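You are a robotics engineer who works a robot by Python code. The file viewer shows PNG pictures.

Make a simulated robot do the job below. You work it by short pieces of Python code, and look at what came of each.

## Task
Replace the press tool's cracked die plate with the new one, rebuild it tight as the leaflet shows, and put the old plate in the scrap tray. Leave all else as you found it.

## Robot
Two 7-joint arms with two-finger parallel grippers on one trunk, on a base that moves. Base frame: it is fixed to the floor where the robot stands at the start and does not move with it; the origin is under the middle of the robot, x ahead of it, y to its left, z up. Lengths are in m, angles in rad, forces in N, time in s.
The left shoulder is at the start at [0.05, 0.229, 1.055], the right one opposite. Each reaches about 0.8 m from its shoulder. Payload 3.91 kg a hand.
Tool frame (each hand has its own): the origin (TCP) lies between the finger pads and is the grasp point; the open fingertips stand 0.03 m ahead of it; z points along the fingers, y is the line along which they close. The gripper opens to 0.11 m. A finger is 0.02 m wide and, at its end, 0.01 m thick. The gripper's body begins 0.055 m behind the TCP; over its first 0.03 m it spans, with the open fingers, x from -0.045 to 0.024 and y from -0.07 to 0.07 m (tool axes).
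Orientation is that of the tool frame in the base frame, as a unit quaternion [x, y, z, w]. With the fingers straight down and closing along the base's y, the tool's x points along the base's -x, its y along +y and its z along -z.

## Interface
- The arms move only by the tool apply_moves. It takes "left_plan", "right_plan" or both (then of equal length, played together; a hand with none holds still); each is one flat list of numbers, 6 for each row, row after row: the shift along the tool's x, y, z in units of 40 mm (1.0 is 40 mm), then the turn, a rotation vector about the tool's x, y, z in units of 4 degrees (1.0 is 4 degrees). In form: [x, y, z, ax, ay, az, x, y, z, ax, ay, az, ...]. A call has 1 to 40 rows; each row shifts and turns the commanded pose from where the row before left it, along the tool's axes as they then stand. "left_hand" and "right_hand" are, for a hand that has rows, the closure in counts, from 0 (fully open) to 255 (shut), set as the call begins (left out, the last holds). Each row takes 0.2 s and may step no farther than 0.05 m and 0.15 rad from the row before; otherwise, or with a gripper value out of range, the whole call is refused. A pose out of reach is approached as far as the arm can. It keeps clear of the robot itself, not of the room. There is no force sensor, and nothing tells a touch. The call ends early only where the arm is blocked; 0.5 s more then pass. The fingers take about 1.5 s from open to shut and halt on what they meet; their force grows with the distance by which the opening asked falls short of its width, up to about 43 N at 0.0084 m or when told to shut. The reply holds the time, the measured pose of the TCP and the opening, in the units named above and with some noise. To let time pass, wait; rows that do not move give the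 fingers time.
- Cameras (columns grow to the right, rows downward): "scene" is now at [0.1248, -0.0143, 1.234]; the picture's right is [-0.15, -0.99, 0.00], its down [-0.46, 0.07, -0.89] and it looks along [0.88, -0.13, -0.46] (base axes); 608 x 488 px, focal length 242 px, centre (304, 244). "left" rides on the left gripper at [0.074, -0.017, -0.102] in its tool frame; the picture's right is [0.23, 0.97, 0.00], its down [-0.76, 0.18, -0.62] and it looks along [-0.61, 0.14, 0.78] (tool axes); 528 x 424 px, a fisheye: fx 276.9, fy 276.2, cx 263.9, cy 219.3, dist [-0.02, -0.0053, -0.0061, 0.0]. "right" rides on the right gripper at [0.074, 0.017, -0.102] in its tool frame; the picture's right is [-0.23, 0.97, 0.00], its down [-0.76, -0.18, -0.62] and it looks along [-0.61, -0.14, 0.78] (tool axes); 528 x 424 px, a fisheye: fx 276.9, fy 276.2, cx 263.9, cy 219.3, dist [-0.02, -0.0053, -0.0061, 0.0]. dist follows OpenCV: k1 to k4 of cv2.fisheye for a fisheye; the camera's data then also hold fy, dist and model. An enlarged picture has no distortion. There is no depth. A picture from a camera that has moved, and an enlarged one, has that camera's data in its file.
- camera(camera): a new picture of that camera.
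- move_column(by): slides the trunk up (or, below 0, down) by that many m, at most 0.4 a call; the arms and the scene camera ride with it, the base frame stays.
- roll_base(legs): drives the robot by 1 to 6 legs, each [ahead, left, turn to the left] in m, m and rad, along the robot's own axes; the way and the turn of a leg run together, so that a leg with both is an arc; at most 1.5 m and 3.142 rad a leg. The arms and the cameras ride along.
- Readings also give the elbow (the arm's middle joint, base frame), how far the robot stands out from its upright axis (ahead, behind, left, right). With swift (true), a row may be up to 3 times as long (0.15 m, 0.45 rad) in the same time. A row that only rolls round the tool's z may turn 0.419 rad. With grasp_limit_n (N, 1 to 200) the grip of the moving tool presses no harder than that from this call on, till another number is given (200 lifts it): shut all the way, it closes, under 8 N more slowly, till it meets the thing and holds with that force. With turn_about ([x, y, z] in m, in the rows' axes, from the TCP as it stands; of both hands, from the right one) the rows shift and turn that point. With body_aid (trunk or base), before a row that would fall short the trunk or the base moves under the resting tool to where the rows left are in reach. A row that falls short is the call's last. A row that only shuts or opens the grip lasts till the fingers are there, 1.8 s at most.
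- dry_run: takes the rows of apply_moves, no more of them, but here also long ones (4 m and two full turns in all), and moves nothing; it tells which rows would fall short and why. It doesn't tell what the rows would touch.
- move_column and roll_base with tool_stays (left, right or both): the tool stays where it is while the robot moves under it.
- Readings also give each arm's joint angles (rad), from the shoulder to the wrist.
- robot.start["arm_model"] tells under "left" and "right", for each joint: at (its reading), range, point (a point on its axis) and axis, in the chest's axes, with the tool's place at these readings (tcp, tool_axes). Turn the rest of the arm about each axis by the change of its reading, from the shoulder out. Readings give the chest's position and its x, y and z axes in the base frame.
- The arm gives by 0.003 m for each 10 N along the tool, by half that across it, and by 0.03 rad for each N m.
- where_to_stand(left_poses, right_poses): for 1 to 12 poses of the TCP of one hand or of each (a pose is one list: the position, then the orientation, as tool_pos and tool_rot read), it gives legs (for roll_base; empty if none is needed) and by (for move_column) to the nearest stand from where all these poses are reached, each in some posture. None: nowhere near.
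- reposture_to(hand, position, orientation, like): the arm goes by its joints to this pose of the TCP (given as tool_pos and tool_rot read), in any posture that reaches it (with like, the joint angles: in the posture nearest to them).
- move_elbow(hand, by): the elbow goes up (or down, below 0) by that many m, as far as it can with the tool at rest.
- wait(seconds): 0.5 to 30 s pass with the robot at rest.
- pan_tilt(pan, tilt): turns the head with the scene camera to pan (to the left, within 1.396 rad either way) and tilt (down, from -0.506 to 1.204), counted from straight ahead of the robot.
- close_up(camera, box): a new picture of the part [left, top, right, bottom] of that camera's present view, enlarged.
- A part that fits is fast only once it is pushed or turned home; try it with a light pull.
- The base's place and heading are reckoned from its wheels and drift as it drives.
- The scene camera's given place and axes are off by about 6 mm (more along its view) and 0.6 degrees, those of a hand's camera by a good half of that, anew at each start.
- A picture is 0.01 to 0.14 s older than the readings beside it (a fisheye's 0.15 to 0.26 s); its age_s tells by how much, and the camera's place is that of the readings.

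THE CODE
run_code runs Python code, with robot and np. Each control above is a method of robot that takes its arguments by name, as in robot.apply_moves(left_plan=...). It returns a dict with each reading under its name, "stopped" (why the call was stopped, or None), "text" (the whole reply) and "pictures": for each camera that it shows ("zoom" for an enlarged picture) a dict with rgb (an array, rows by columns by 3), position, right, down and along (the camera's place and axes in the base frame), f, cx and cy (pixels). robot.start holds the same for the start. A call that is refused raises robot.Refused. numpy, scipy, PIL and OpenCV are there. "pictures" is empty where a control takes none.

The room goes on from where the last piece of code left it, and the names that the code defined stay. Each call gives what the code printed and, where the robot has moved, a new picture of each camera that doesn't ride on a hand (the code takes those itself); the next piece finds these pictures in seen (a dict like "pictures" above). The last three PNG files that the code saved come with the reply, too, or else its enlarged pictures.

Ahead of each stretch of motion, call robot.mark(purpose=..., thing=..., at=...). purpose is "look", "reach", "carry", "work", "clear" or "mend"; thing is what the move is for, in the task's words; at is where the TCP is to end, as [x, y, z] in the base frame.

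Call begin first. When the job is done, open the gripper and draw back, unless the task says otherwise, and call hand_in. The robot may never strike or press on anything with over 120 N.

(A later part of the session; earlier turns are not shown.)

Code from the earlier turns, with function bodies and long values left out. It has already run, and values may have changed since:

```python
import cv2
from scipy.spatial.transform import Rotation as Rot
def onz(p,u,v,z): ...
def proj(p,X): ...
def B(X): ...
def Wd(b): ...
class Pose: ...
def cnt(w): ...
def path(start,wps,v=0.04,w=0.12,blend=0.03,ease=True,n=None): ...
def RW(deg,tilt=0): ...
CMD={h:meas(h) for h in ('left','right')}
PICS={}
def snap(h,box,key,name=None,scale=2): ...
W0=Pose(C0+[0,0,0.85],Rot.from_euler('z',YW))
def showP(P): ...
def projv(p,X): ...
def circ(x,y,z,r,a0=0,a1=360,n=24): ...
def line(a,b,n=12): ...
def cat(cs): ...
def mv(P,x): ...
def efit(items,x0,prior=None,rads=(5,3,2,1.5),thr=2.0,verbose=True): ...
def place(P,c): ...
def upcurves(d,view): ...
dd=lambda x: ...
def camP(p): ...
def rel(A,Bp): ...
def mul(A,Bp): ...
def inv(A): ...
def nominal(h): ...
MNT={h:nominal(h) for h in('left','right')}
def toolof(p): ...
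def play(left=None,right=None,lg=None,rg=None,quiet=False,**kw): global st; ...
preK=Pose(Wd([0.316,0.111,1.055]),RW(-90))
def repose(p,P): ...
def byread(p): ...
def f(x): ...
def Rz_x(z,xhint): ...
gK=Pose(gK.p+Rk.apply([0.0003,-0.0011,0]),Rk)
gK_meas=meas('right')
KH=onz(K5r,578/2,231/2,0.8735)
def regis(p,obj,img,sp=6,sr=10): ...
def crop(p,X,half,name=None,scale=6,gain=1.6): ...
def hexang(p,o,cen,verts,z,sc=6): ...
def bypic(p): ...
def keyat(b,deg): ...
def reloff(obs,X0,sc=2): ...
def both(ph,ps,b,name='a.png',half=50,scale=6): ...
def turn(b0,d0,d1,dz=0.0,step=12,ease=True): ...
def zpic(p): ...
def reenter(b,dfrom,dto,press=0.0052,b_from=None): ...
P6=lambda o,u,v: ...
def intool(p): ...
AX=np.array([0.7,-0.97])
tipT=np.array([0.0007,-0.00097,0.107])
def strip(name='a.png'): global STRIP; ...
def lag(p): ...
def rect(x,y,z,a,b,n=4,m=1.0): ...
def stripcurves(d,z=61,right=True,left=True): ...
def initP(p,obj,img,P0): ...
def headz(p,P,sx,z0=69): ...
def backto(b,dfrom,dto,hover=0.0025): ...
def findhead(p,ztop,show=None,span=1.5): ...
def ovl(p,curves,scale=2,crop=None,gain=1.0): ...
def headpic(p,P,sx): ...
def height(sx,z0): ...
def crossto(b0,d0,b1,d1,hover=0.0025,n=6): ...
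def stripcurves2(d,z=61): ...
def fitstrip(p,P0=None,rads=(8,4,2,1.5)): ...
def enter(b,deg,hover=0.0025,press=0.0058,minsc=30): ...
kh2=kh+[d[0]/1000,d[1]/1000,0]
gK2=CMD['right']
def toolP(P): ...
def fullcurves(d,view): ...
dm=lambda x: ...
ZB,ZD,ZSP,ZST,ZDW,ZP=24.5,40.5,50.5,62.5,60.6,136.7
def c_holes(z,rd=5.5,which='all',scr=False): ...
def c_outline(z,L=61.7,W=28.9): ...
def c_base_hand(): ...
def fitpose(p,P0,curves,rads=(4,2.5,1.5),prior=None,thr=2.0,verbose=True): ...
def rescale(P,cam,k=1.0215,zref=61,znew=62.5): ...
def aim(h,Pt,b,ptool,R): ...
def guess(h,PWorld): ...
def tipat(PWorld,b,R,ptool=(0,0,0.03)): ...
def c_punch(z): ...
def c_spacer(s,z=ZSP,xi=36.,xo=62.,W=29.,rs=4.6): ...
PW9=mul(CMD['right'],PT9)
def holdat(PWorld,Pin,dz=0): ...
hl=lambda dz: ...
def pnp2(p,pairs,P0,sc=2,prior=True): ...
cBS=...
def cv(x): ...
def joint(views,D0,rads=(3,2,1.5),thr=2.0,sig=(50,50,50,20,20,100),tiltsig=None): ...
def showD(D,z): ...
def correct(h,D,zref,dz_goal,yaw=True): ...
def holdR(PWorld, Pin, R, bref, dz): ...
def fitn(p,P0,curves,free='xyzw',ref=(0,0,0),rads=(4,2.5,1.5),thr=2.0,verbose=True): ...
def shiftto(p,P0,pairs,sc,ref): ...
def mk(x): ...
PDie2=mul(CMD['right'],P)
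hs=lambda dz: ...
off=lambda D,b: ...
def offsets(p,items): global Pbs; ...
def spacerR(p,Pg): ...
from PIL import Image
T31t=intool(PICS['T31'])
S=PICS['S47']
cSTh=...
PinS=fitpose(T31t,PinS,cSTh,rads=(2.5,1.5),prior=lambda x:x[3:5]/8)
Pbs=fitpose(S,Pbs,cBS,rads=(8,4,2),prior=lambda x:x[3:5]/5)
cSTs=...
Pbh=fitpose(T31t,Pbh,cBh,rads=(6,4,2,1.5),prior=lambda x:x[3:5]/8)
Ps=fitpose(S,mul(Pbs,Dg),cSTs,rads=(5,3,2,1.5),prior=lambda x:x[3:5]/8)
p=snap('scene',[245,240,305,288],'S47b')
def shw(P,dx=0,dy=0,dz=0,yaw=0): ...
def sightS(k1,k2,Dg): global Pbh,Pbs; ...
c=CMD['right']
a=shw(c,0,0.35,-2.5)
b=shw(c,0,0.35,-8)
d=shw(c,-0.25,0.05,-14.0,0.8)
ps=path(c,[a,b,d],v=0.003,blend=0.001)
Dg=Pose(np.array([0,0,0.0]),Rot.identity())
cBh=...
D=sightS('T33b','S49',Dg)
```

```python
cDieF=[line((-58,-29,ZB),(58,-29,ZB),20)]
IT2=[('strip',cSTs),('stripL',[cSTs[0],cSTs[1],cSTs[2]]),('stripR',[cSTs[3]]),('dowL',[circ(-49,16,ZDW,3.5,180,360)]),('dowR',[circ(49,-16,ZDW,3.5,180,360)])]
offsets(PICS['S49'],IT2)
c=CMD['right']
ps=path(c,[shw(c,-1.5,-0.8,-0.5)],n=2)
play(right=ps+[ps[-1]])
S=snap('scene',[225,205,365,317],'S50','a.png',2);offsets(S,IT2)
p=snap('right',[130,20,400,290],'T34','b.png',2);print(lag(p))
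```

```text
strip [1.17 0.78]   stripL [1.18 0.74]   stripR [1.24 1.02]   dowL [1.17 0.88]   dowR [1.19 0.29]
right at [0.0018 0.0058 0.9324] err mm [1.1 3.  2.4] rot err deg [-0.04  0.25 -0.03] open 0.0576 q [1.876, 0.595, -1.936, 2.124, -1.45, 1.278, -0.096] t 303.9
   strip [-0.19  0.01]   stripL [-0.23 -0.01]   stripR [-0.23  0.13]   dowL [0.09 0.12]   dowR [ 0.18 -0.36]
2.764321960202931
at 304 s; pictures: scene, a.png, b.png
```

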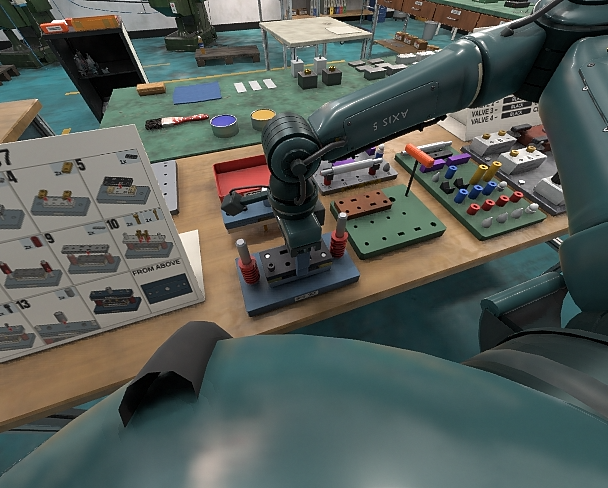

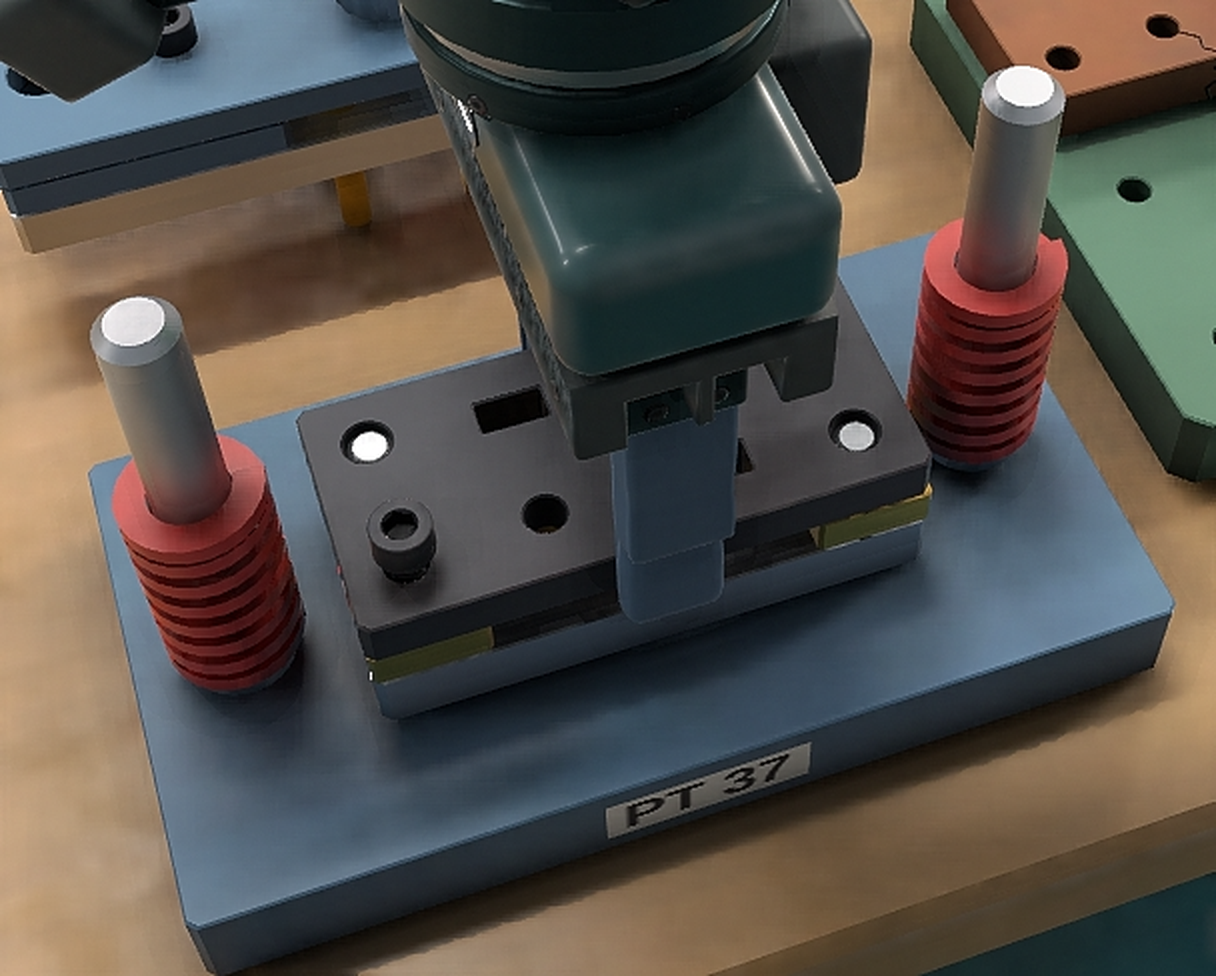

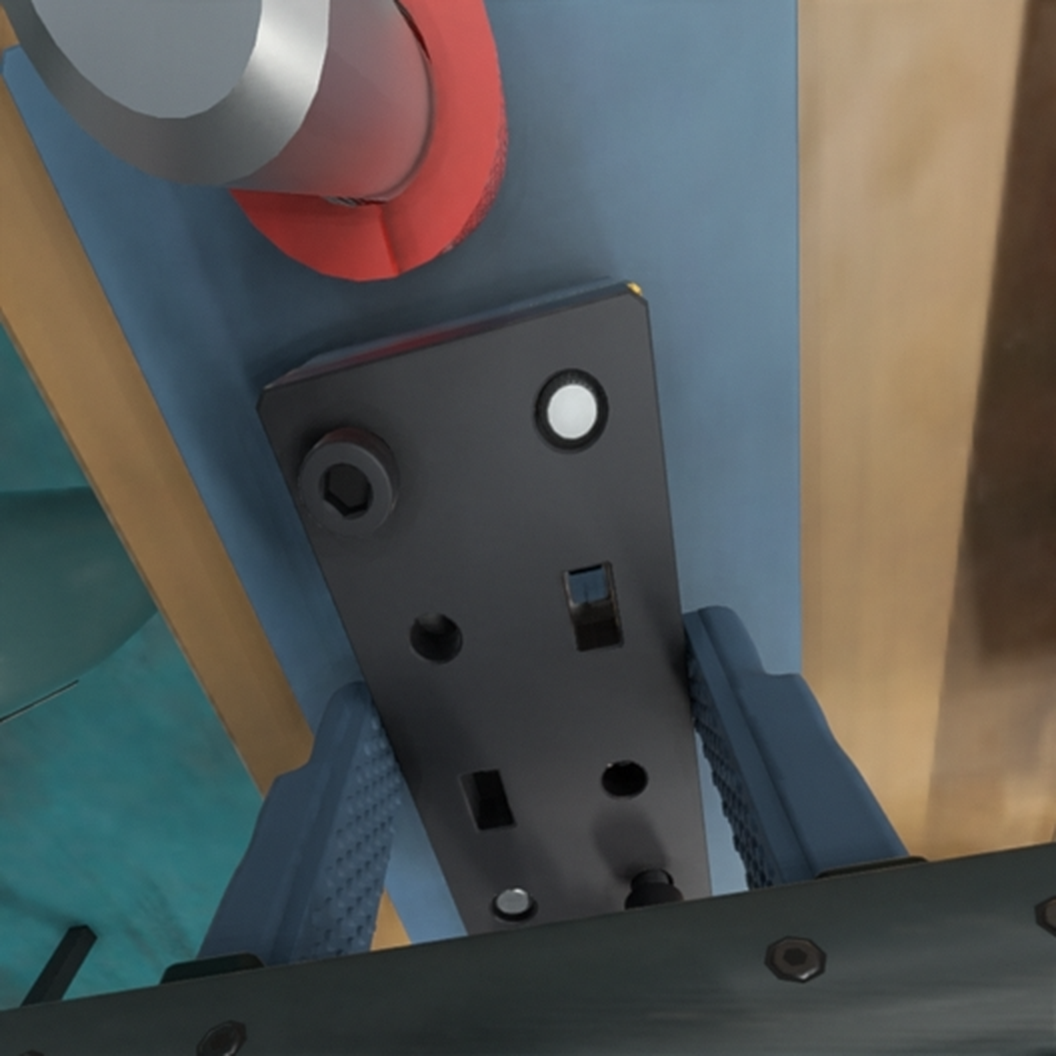

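```python
print(tipT,AX,B(gK.p),B(gK2.p),kh2,B(gK_meas.p),np.degrees((RW(-90).inv()*gK.R).as_rotvec()))
p=snap('scene',[375,130,465,202],'S51','a.png',2)
```

```text
[ 0.0007 -0.001   0.107 ] [ 0.7  -0.97] [0.3249 0.1159 0.959 ] [0.3271 0.1125 0.959 ] [0.3281 0.1118 0.8735] [0.3251 0.1169 0.9585] [-1.8237 -1.9545  1.1309]
at 304 s; pictures: a.png
```

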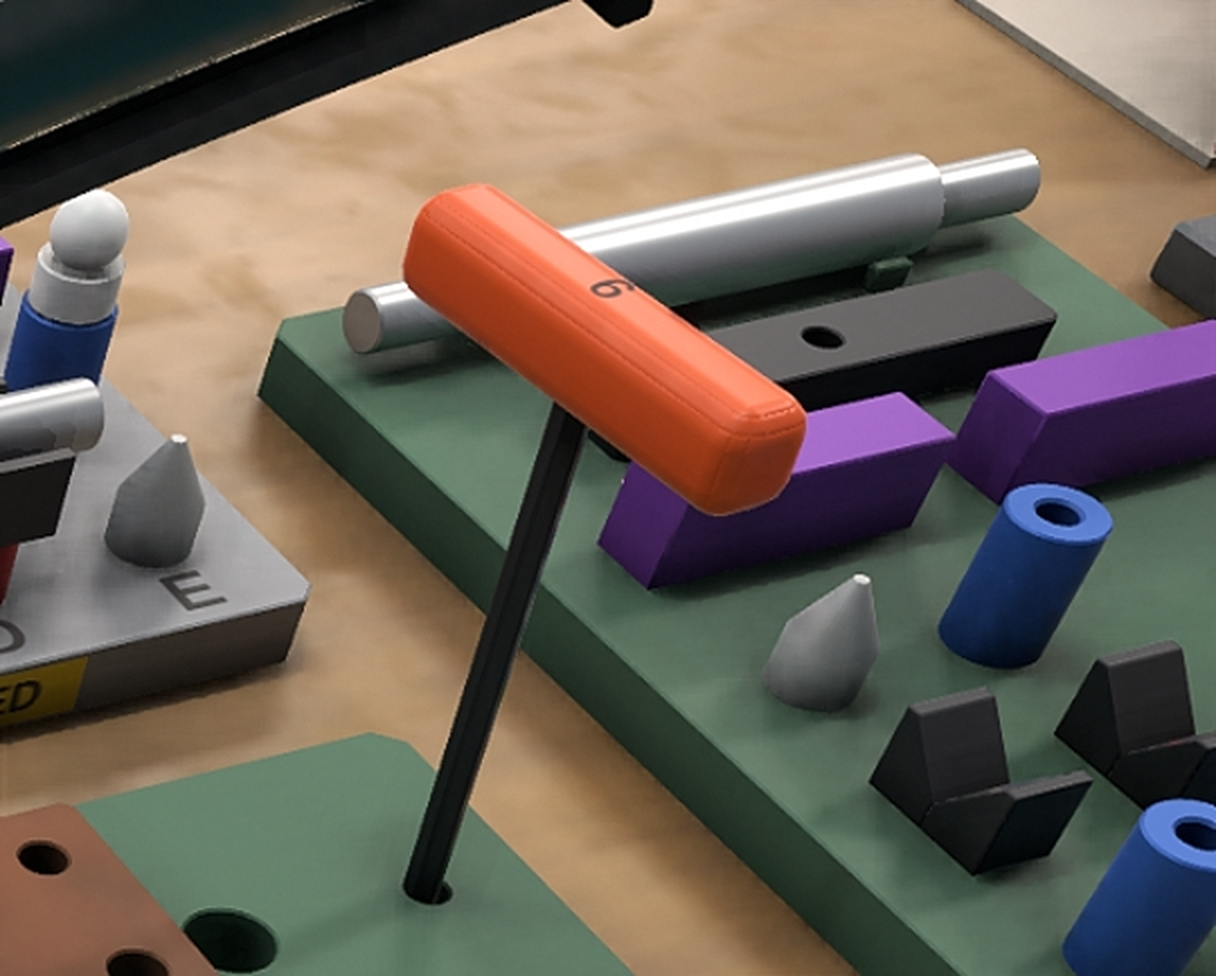

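```python
def sheet(keys,name,h=500,ncol=3):
    ims=[cv2.resize(PICS[k]['rgb'],(int(h*1.0*PICS[k]['rgb'].shape[1]/PICS[k]['rgb'].shape[0]),h),interpolation=cv2.INTER_CUBIC) for k in keys]
    w=max(i.shape[1] for i in ims);ims=[np.pad(i,((0,0),(0,w-i.shape[1]),(0,0))).copy() for i in ims]
    for i,k in zip(ims,keys): cv2.putText(i,k,(5,25),0,0.8,(255,255,0),2)
    ims+=[np.zeros_like(ims[0])]*((-len(ims))%ncol)
    Image.fromarray(np.vstack([np.hstack(ims[i:i+ncol]) for i in range(0,len(ims),ncol)])).save(name)
sheet(['K1','K2','K3','K4','K5','K10','K11','S13','S14','S15','S16','S24'],'a.png',h=400,ncol=4)
for k in ['K1','K2','K3','K4','K5','K10','K11']:
    c=PICS[k]['cmd']['right'];print(k,B(c.p),np.round(np.degrees((RW(0).inv()*c.R).as_rotvec()),1),PICS[k]['f'],PICS[k]['cx'],PICS[k]['cy'],PICS[k]['rgb'].shape)
print(KH,B(preK.p))
```

```text
K1 [-0.0092  0.1576  0.911 ] [0. 0. 0.] 1684.8 -518.6 759.9 (488, 608, 3)
K2 [0.316 0.111 1.055] [ 0.  0. 90.] 489.8 247.9 361.0 (528, 528, 3)
K3 [0.326  0.1156 0.9591] [ 0.1 -3.  91.1] 421.6 223.2 380.2 (528, 528, 3)
K4 [0.3249 0.1159 0.959 ] [ 0.1 -3.  91.1] 1110.9 281.5 525.1 (528, 528, 3)
K5 [0.3236 0.1173 0.999 ] [ 0.1 -3.  91.1] 1110.9 281.5 525.1 (528, 528, 3)
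K10 [0.3258 0.1135 0.9855] [  0.   0. -90.] 1032.3 259.0 637.5 (528, 528, 3)
K11 [0.3271 0.1125 0.959 ] [  0.   0. -90.] 1032.3 259.0 637.5 (528, 528, 3)
[ 1.2185 -0.806   0.8735] [0.316 0.111 1.055]
at 304 s; pictures: a.png
```

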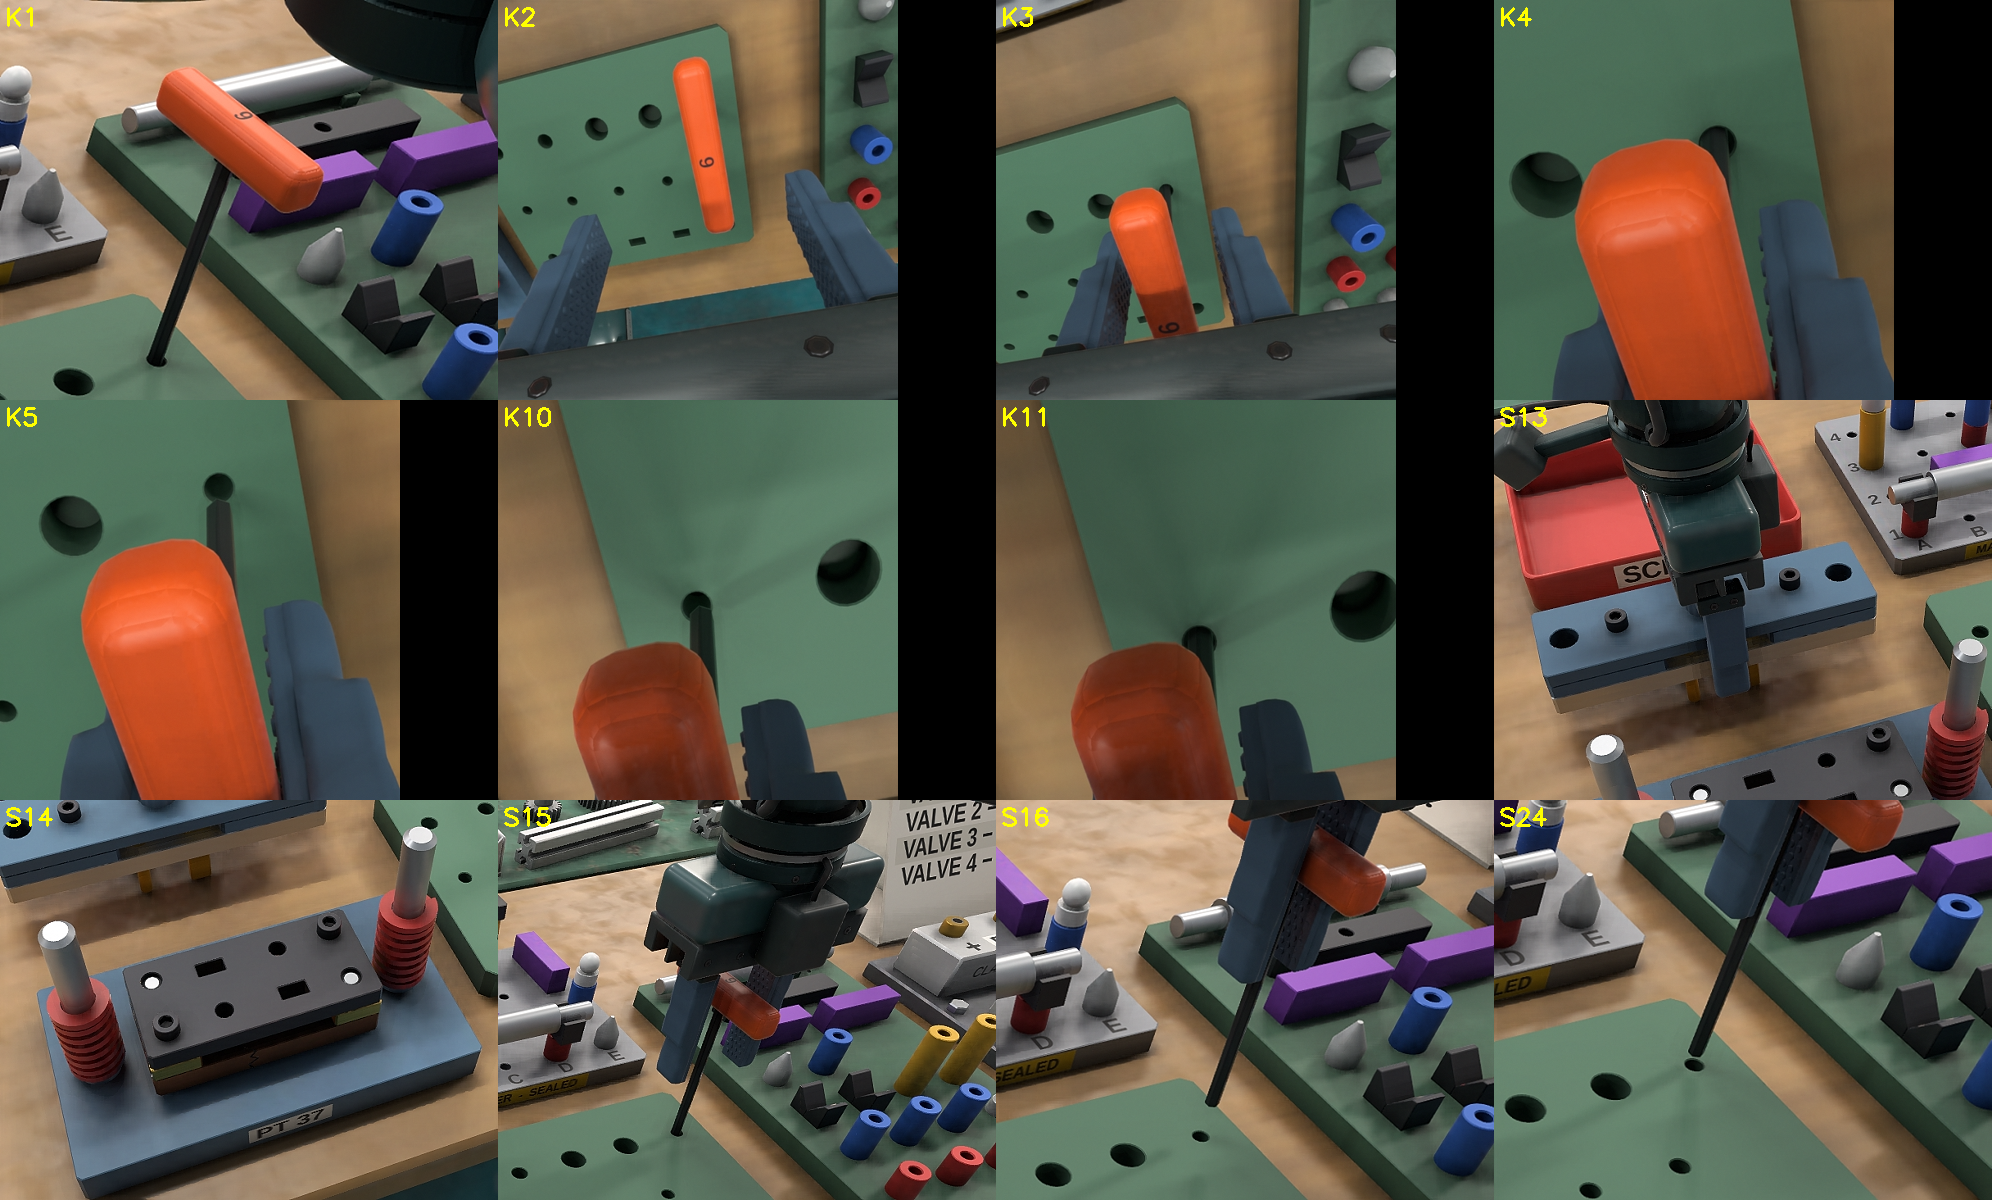

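```python
def orange(p):
    im=p['rgb'].astype(float);r_,g_,b_=im[...,0],im[...,1],im[...,2]
    m=((r_>1.35*g_)&(r_>1.6*b_)&(r_>90)&(g_>0.18*r_)&(r_-g_>70)).astype(np.uint8)
    m=cv2.morphologyEx(m,cv2.MORPH_CLOSE,np.ones((5,5),np.uint8))
    n,lab,stt,cen=cv2.connectedComponentsWithStats(m);i=1+np.argmax(stt[1:,4]);m=(lab==i).astype(np.uint8)
    cs,_=cv2.findContours(m,cv2.RETR_EXTERNAL,cv2.CHAIN_APPROX_NONE);hull=cv2.convexHull(cs[0]);m2=np.zeros_like(m);cv2.fillPoly(m2,[hull],1);return m2
ims=[]
for k in ['K1','S51']:
    p=PICS[k];m=orange(p);v,u=np.nonzero(m);X=np.array([B(onz(p,a+.5,b+.5,0.985)) for a,b in zip(u[::7],v[::7])])
    c=X.mean(0);w,V=np.linalg.eigh(np.cov(X[:,:2].T));print(k,c,np.degrees(np.arctan2(V[1,1],V[0,1]))%180,np.sqrt(w)*1000,B(np.array(p['position'])))
    im=p['rgb'].copy();im[cv2.morphologyEx(m,cv2.MORPH_GRADIENT,np.ones((2,2),np.uint8))>0]=(0,255,0)
    for u_,v_ in [proj(p,Wd([0.3268,0.1128,0.8735]))]: cv2.circle(im,(int(u_),int(v_)),2,(255,255,0),-1)
    ims.append(im)
Image.fromarray(cv2.resize(np.hstack(ims),None,fx=1.5,fy=1.5,interpolation=cv2.INTER_CUBIC)).save('a.png')
```

```text
K1 [0.3223 0.1122 0.985 ] 88.26686557550224 [ 8.9576 23.2829] [-0.0725 -0.2478  1.2811]
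S51 [0.3196 0.1137 0.985 ] 90.46034625972304 [ 9.2227 23.0772] [-0.0718 -0.2479  1.2734]
at 304 s; pictures: a.png
```

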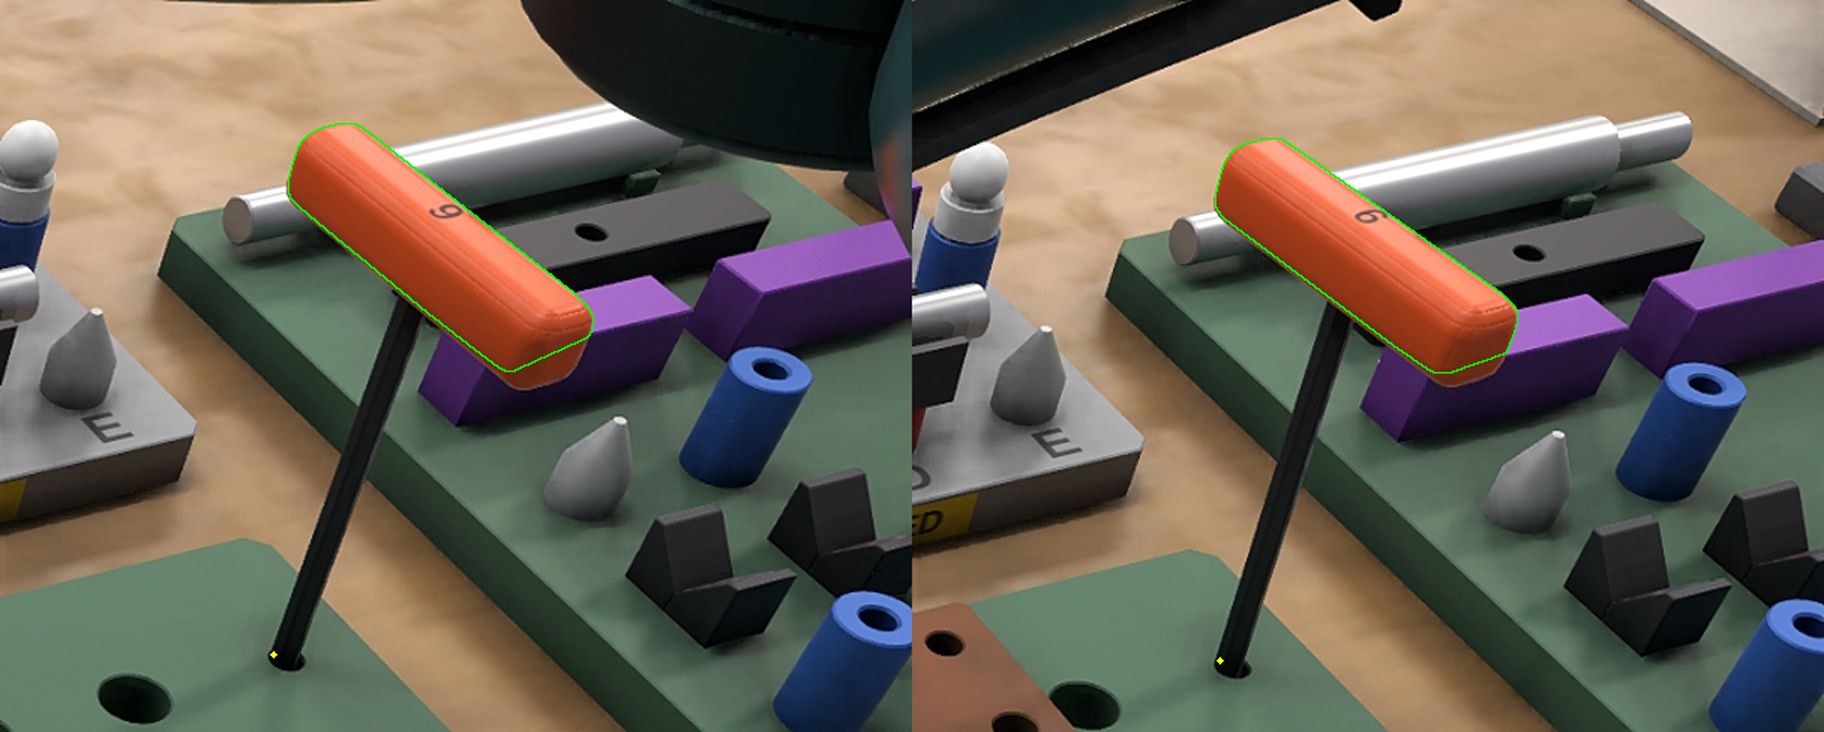

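```python
c=CMD['right'];gS3=c
up1=c.up(0.105);hk_=Pose(Wd([0.322,0.116,1.035]),RW(90))
robot.mark(purpose='clear',thing='black stripper plate',at=[float(x) for x in up1.p])
play(right=[c],rg=cnt(0.078),quiet=True)
ps=path(c,[up1,Pose(Wd([0.10,0.035,1.055]),RW(25)),hk_],v=0.04,w=0.135,blend=0.03)
k=3
play(right=ps[:k],quiet=True)
robot.mark(purpose='reach',thing='hex key',at=[float(x) for x in hk_.up(-0.076).p])
play(right=ps[k:]+[ps[-1]]*2,rg=cnt(0.042))
p=snap('right',[150,0,390,240],'K12','b.png',2)
S=snap('scene',[225,205,365,317],'S52','a.png',2);offsets(S,IT2)
```

```text
right at [0.3227 0.12   1.0357] err mm [0.7 4.  0.7] rot err deg [ 0.   0.  -0.1] open 0.0416 q [1.908, 1.166, -1.735, 1.511, -1.447, 1.723, -2.793] t 309.0
   strip [-0.19 -0.23]   stripL [-0.24 -0.18]   stripR [-0.36 -0.33]   dowL [ 0.09 -0.  ]   dowR [ 0.07 -0.38]
at 309 s; pictures: scene, b.png, a.png
```

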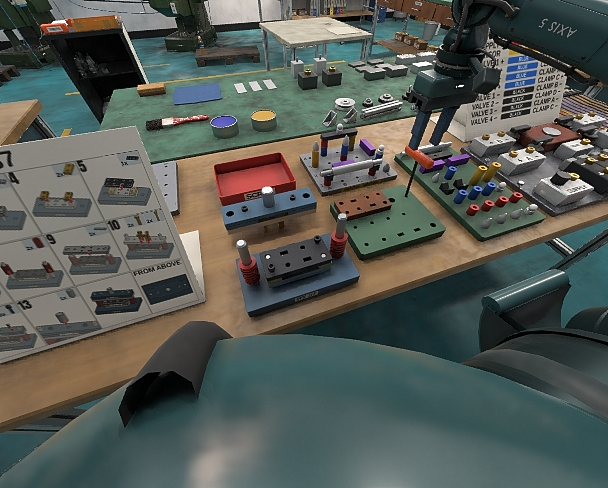

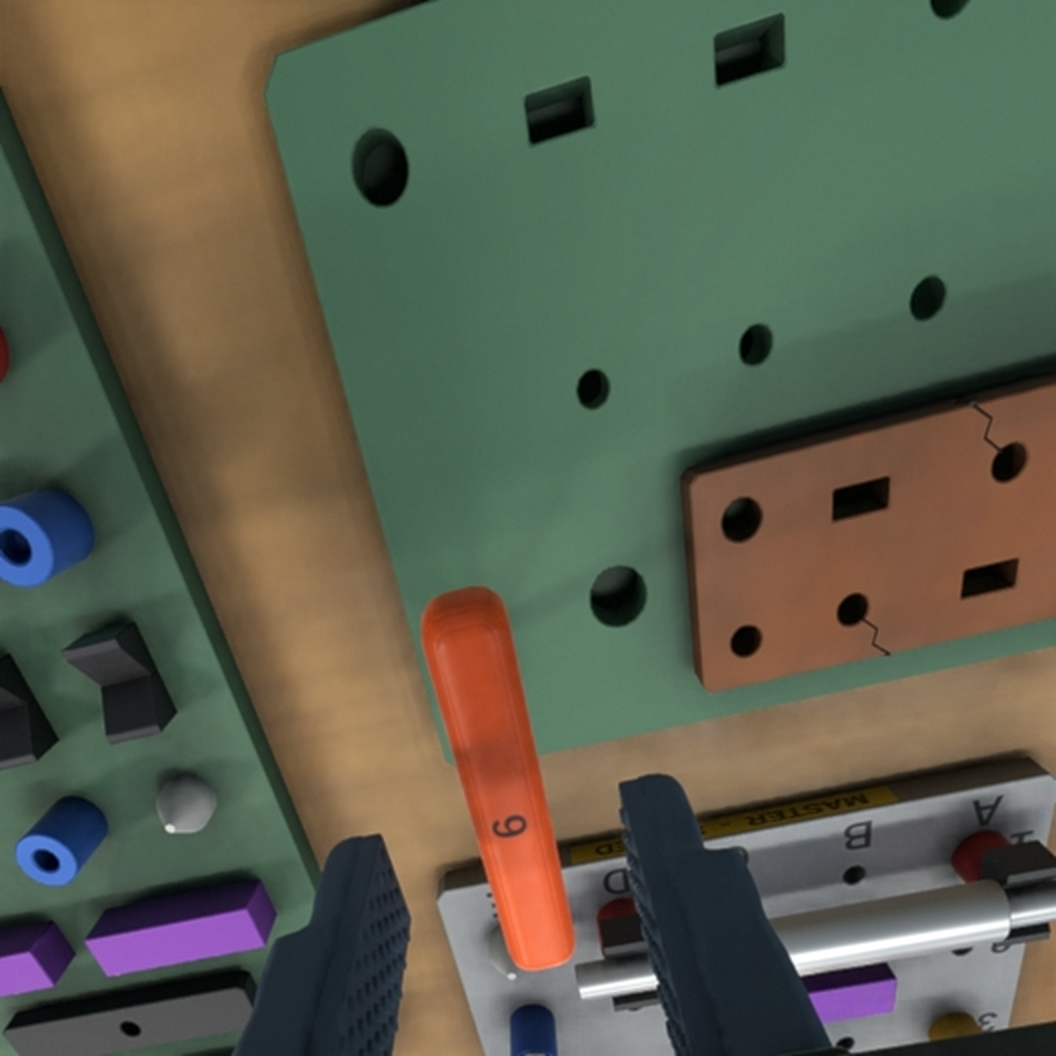

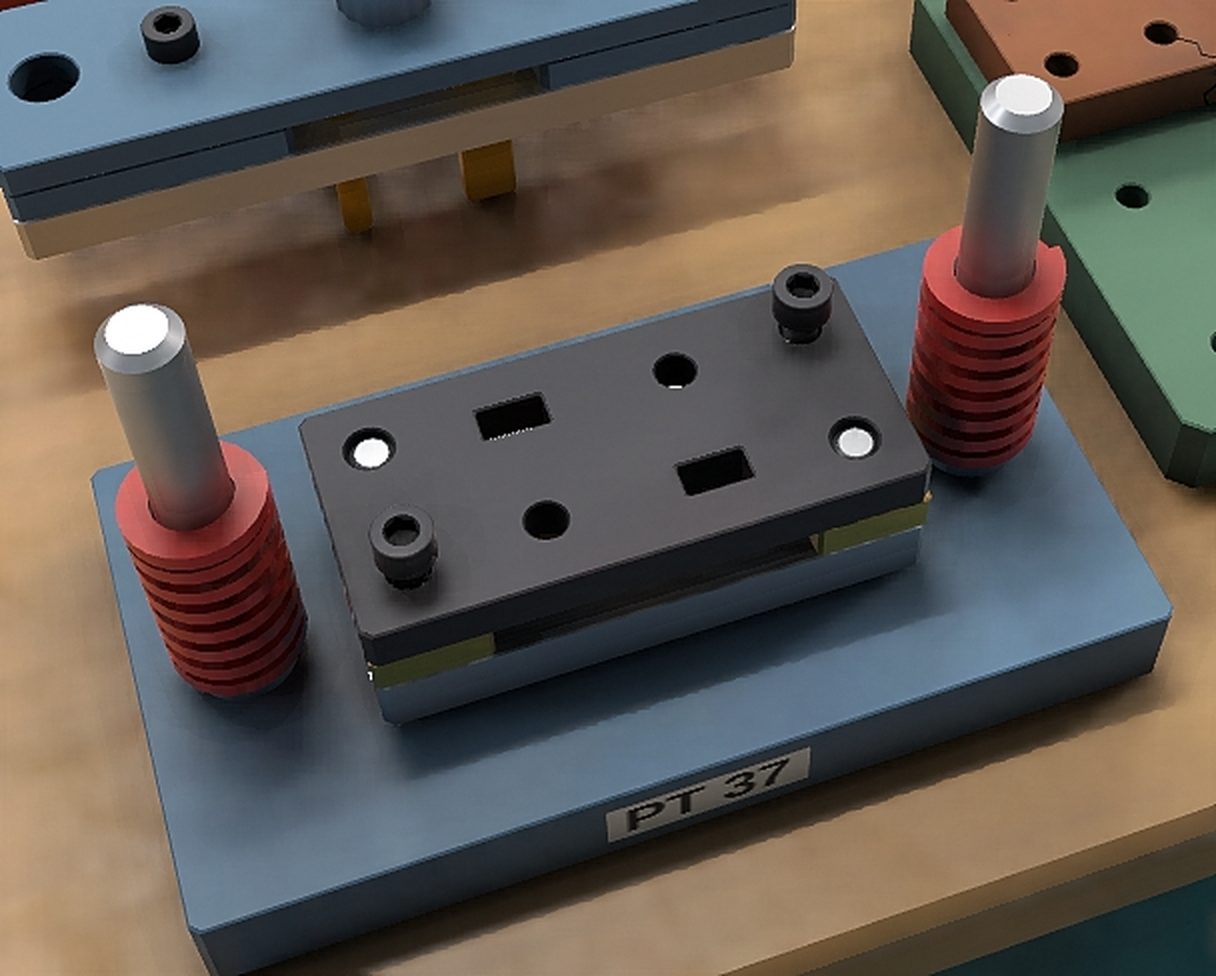

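```python
def bycmd(p):
    return repose(p,mul(p['cmd'][p['cam']],MNT[p['cam']]))
K12c=bycmd(PICS['K12'])
pairs=[((49,-16,ZD),(741,519)),((49,16,ZD),(746,640)),((19,14,ZD),(852,609)),((18,-14,ZD),(861,498)),((-18,14,ZD),(989,578)),((-19,-14,ZD),(1008,461))]
Pd,e=pnp2(K12c,pairs,PDie2);print(e)
Pd=fitpose(K12c,Pd,c_punch(ZD)+[circ(49,-16,ZD,5.5,n=16),circ(49,16,ZD,4.6,n=16),line((-20,28.9,ZD),(58,28.9,ZD))],prior=lambda x:x[3:5]/4)
print(showP(mul(Pd,Pose(np.array([0,0,ZB/1000]),Rot.identity()))))
zr=(Pd.p+Pd.R.apply([0.1,0,ZB/1000]))[2];print('rack top',zr)
big=B(onz(K12c,617.5/2,596/2,zr));print('big hole',big)
for z in (0.115,0.1165,0.118): print(z,B(onz(K12c,510/2,827/2,zr+z)))
Image.fromarray(np.hstack([ovl(PICS[k],[],2,gain=1.5) for k in('K10','K5')])).save('a.png')
Image.fromarray(ovl(PICS['K12'],[],4,[700,1100,1300,2050],1.2)).save('b.png')
```

```text
0.6
edges 100 of 100 median px 0.49
[202.76 113.81 868.64] zyx [-0.41 -0.01  0.23]
rack top 0.8686607455607483
big hole [0.2857 0.1128 0.8687]
0.115 [0.3226 0.1213 0.9837]
0.1165 [0.3225 0.1205 0.9852]
0.118 [0.3223 0.1198 0.9867]
at 309 s; pictures: b.png
```

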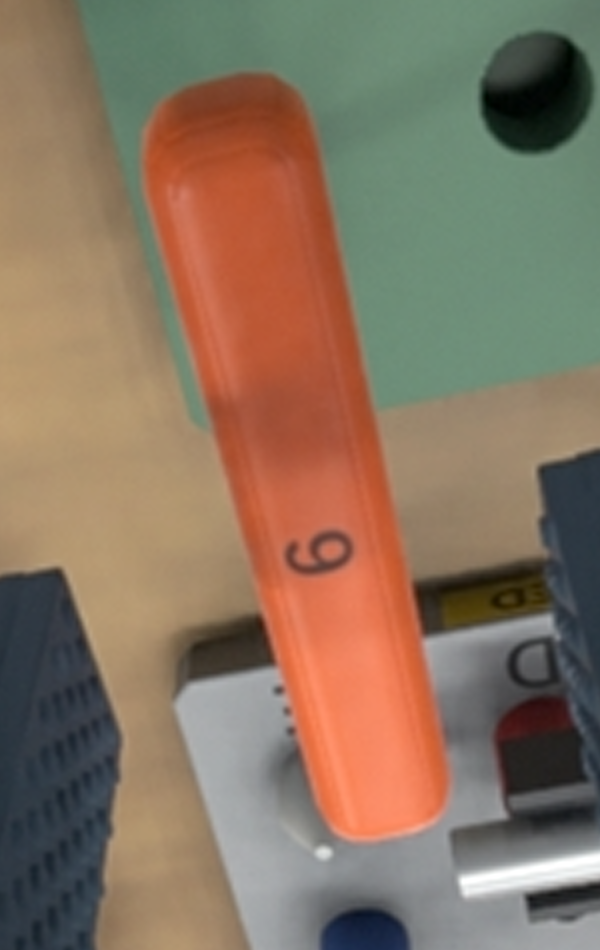

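```python
Lvl=Pose(PW9.p,W0.R)
def scmd(p,Pb):  # scene picture posed in the command frame by way of the press
    return repose(p,mul(Lvl,rel(Pb,camP(p))))
S=snap('scene',[255,125,455,286],'S53')
Pb53=fitpose(S,Pbs,cBS,rads=(6,3,2),prior=lambda x:x[3:5]/5)
Sk=snap('scene',[375,130,465,202],'S54','a.png',2)
Skc=scmd(Sk,Pbs)
Image.fromarray(ovl(Skc,[Wd([0.2857,0.1128,0.8687]),Wd([0.3265,0.1128,0.8687]),np.array([onz(K12c,510/2,827/2,z) for z in np.arange(0.980,0.9951,0.005)])],2)).save('a.png')
K10c=bycmd(PICS['K10']);Image.fromarray(ovl(K10c,[Wd([0.2857,0.1128,0.8687]),Wd([0.3265,0.1128,0.8687])],2,gain=1.4)).save('b.png')
```

```text
edges 44 of 105 median px 0.07
at 309 s; pictures: a.png, b.png
```

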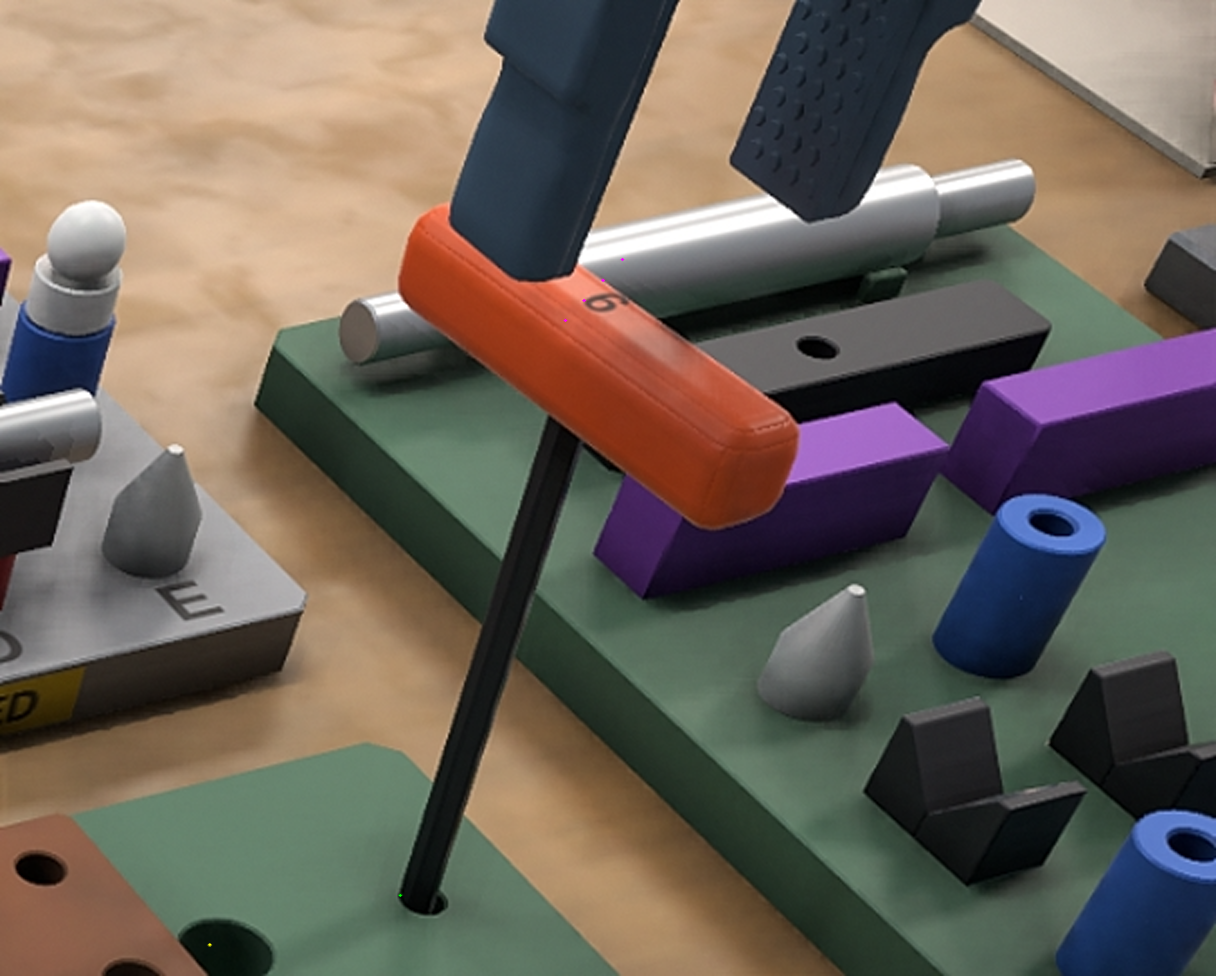

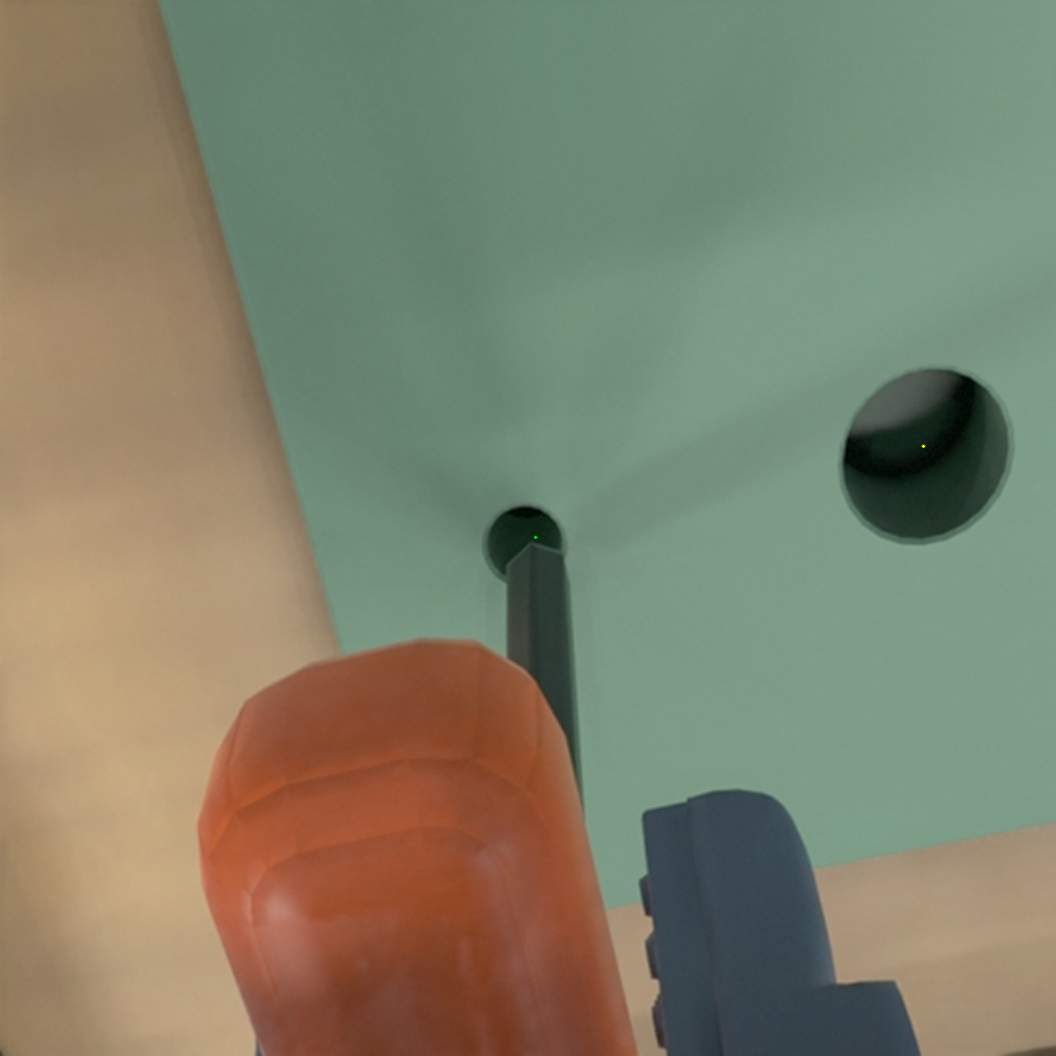

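```python
for a in [(472,655),(540,940)]: print(B(onz(K12c,a[0]/2,a[1]/2,0.9858)))
lean=np.array([-0.036,0.056,1]);lean/=np.linalg.norm(lean)
axw=W0.R.apply(lean);Rl=Rot.from_rotvec(np.cross([0,0,1],axw))
gK3=Pose(Wd([0.3235,0.1183,0.9575]),Rl*RW(90.3))
pre=Pose(gK3.p+axw*0.055,gK3.R)
robot.mark(purpose='reach',thing='hex key',at=[float(x) for x in gK3.p])
ps=path(CMD['right'],[pre,gK3],v=0.022,blend=0.01)
play(right=ps+[ps[-1]])
p=snap('right',[150,20,390,260],'K13','b.png',2)
K13c=bycmd(p)
Image.fromarray(np.hstack([ovl(PICS['K3'],[],2),ovl(PICS['K13'],[],2)])).save('b.png')
```

```text
[0.3216 0.0855 0.9858]
[0.322  0.1493 0.9858]
right at [0.3223 0.1218 0.9602] err mm [-1.2  3.5  2.7] rot err deg [-0.02  0.13  0.05] open 0.0416 q [1.806, 1.141, -1.84, 1.511, -1.484, 1.59, -2.784] t 310.5
at 311 s; pictures: scene
```

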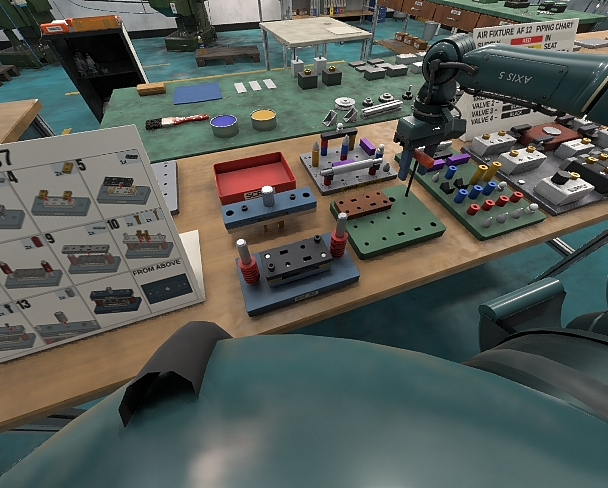

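```python
def samebox(k):
    # redraw picture k in the intrinsics of K4
    p=PICS[k];q=PICS['K4'];Rp=np.array([intool(p)[a] for a in('right','down','along')]);Rq=np.array([intool(q)[a] for a in('right','down','along')])
    Kp=np.array([[p['f'],0,p['cx']-.5],[0,p['f'],p['cy']-.5],[0,0,1]]);Kq=np.array([[q['f']*1.5,0,q['cx']*1.5-.5],[0,q['f']*1.5,q['cy']*1.5-.5],[0,0,1]])
    return cv2.warpPerspective((255*(p['rgb']/255.)**0.7).astype(np.uint8),Kq@Rq@Rp.T@np.linalg.inv(Kp),(792,900),flags=cv2.INTER_CUBIC)
p=snap('right',[205,90,325,210],'K14')
Image.fromarray(np.hstack([samebox('K4'),samebox('K14')])).save('c.png')
```

```text
at 311 s; pictures: c.png
```

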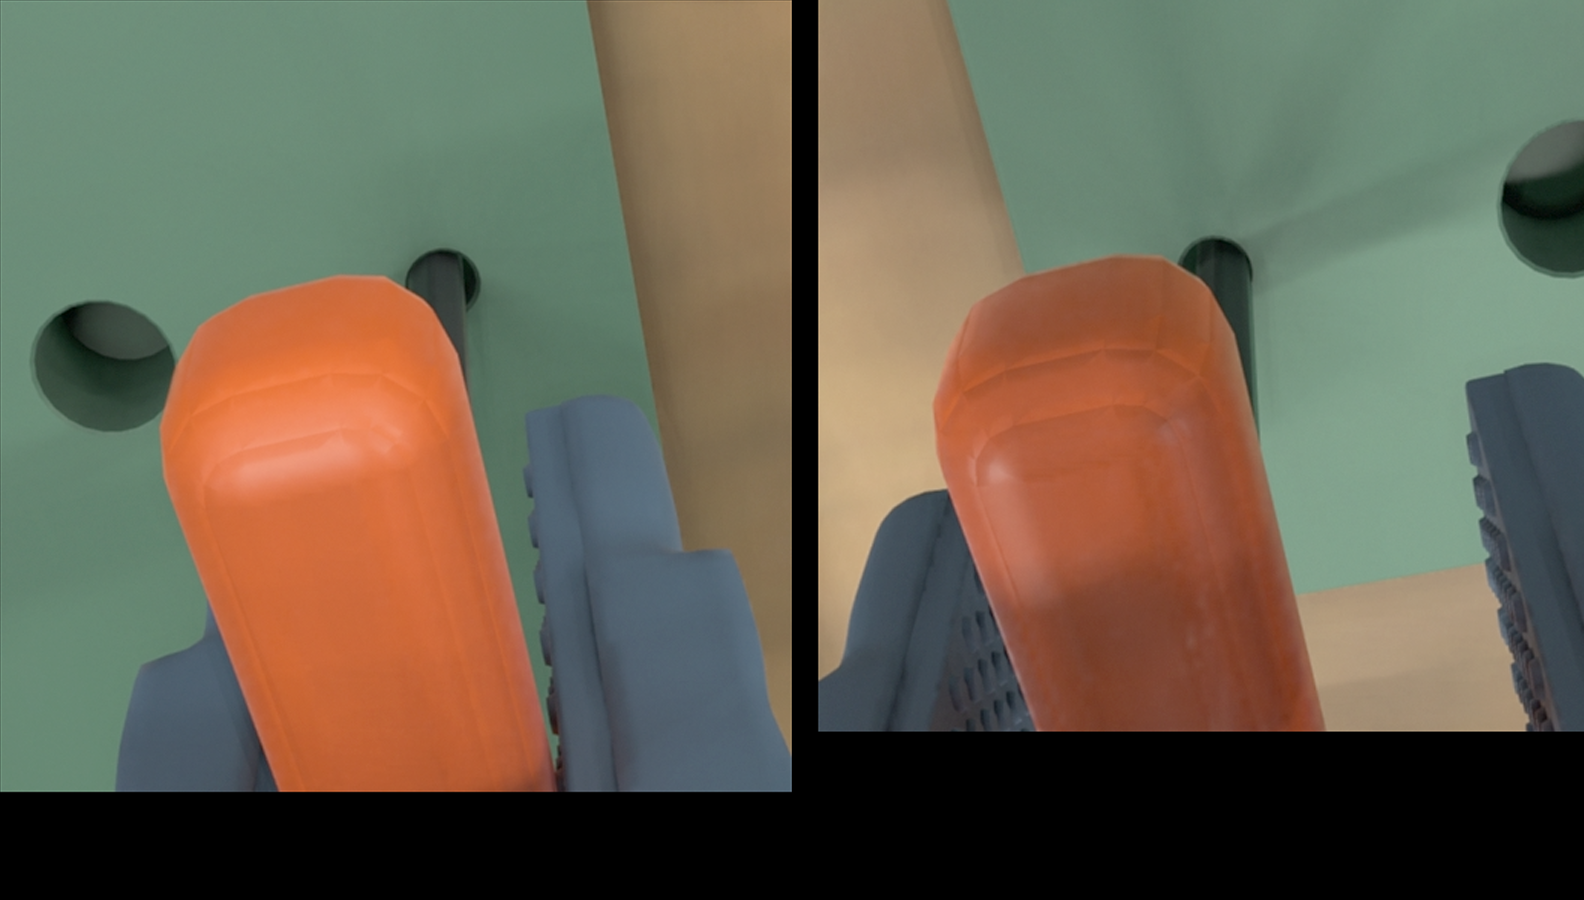

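```python
c=CMD['right'];gK3=Pose(c.p+c.R.apply([0.0007,-0.0012,0.0008]),c.R)
play(right=[gK3],rg=cnt(0.025),quiet=True)
play(right=[gK3],rg=255)
p=snap('right',[205,90,325,210],'K15')
Image.fromarray(np.hstack([samebox('K4'),samebox('K15')])).save('c.png')
# socket angles and heights of the two heads, from the scene camera
S=snap('scene',[255,215,355,295],'S55');Sc=S
ims=[]
for sx in (1,-1):
    u,v=proj(S,Pbs.p+Pbs.R.apply([sx*0.049,sx*0.016,0.0765]));u=int(u*8);v=int(v*8)
    im=ovl(S,[],8,None,2);im=np.pad(im,((400,400),(400,400),(0,0)));ims.append(im[v+100:v+800,u+100:u+700]);print((u-300)/8,(v-300)/8)
Image.fromarray(np.hstack(ims)).save('d.png')
```

```text
right at [0.3239 0.1202 0.9586] err mm [-0.8  2.6  1.8] rot err deg [-0.02  0.13  0.05] open 0.0155 q [1.806, 1.145, -1.84, 1.511, -1.484, 1.59, -2.786] t 312.0
342.125 97.25
60.25 268.625
at 312 s; pictures: scene, c.png, d.png
```

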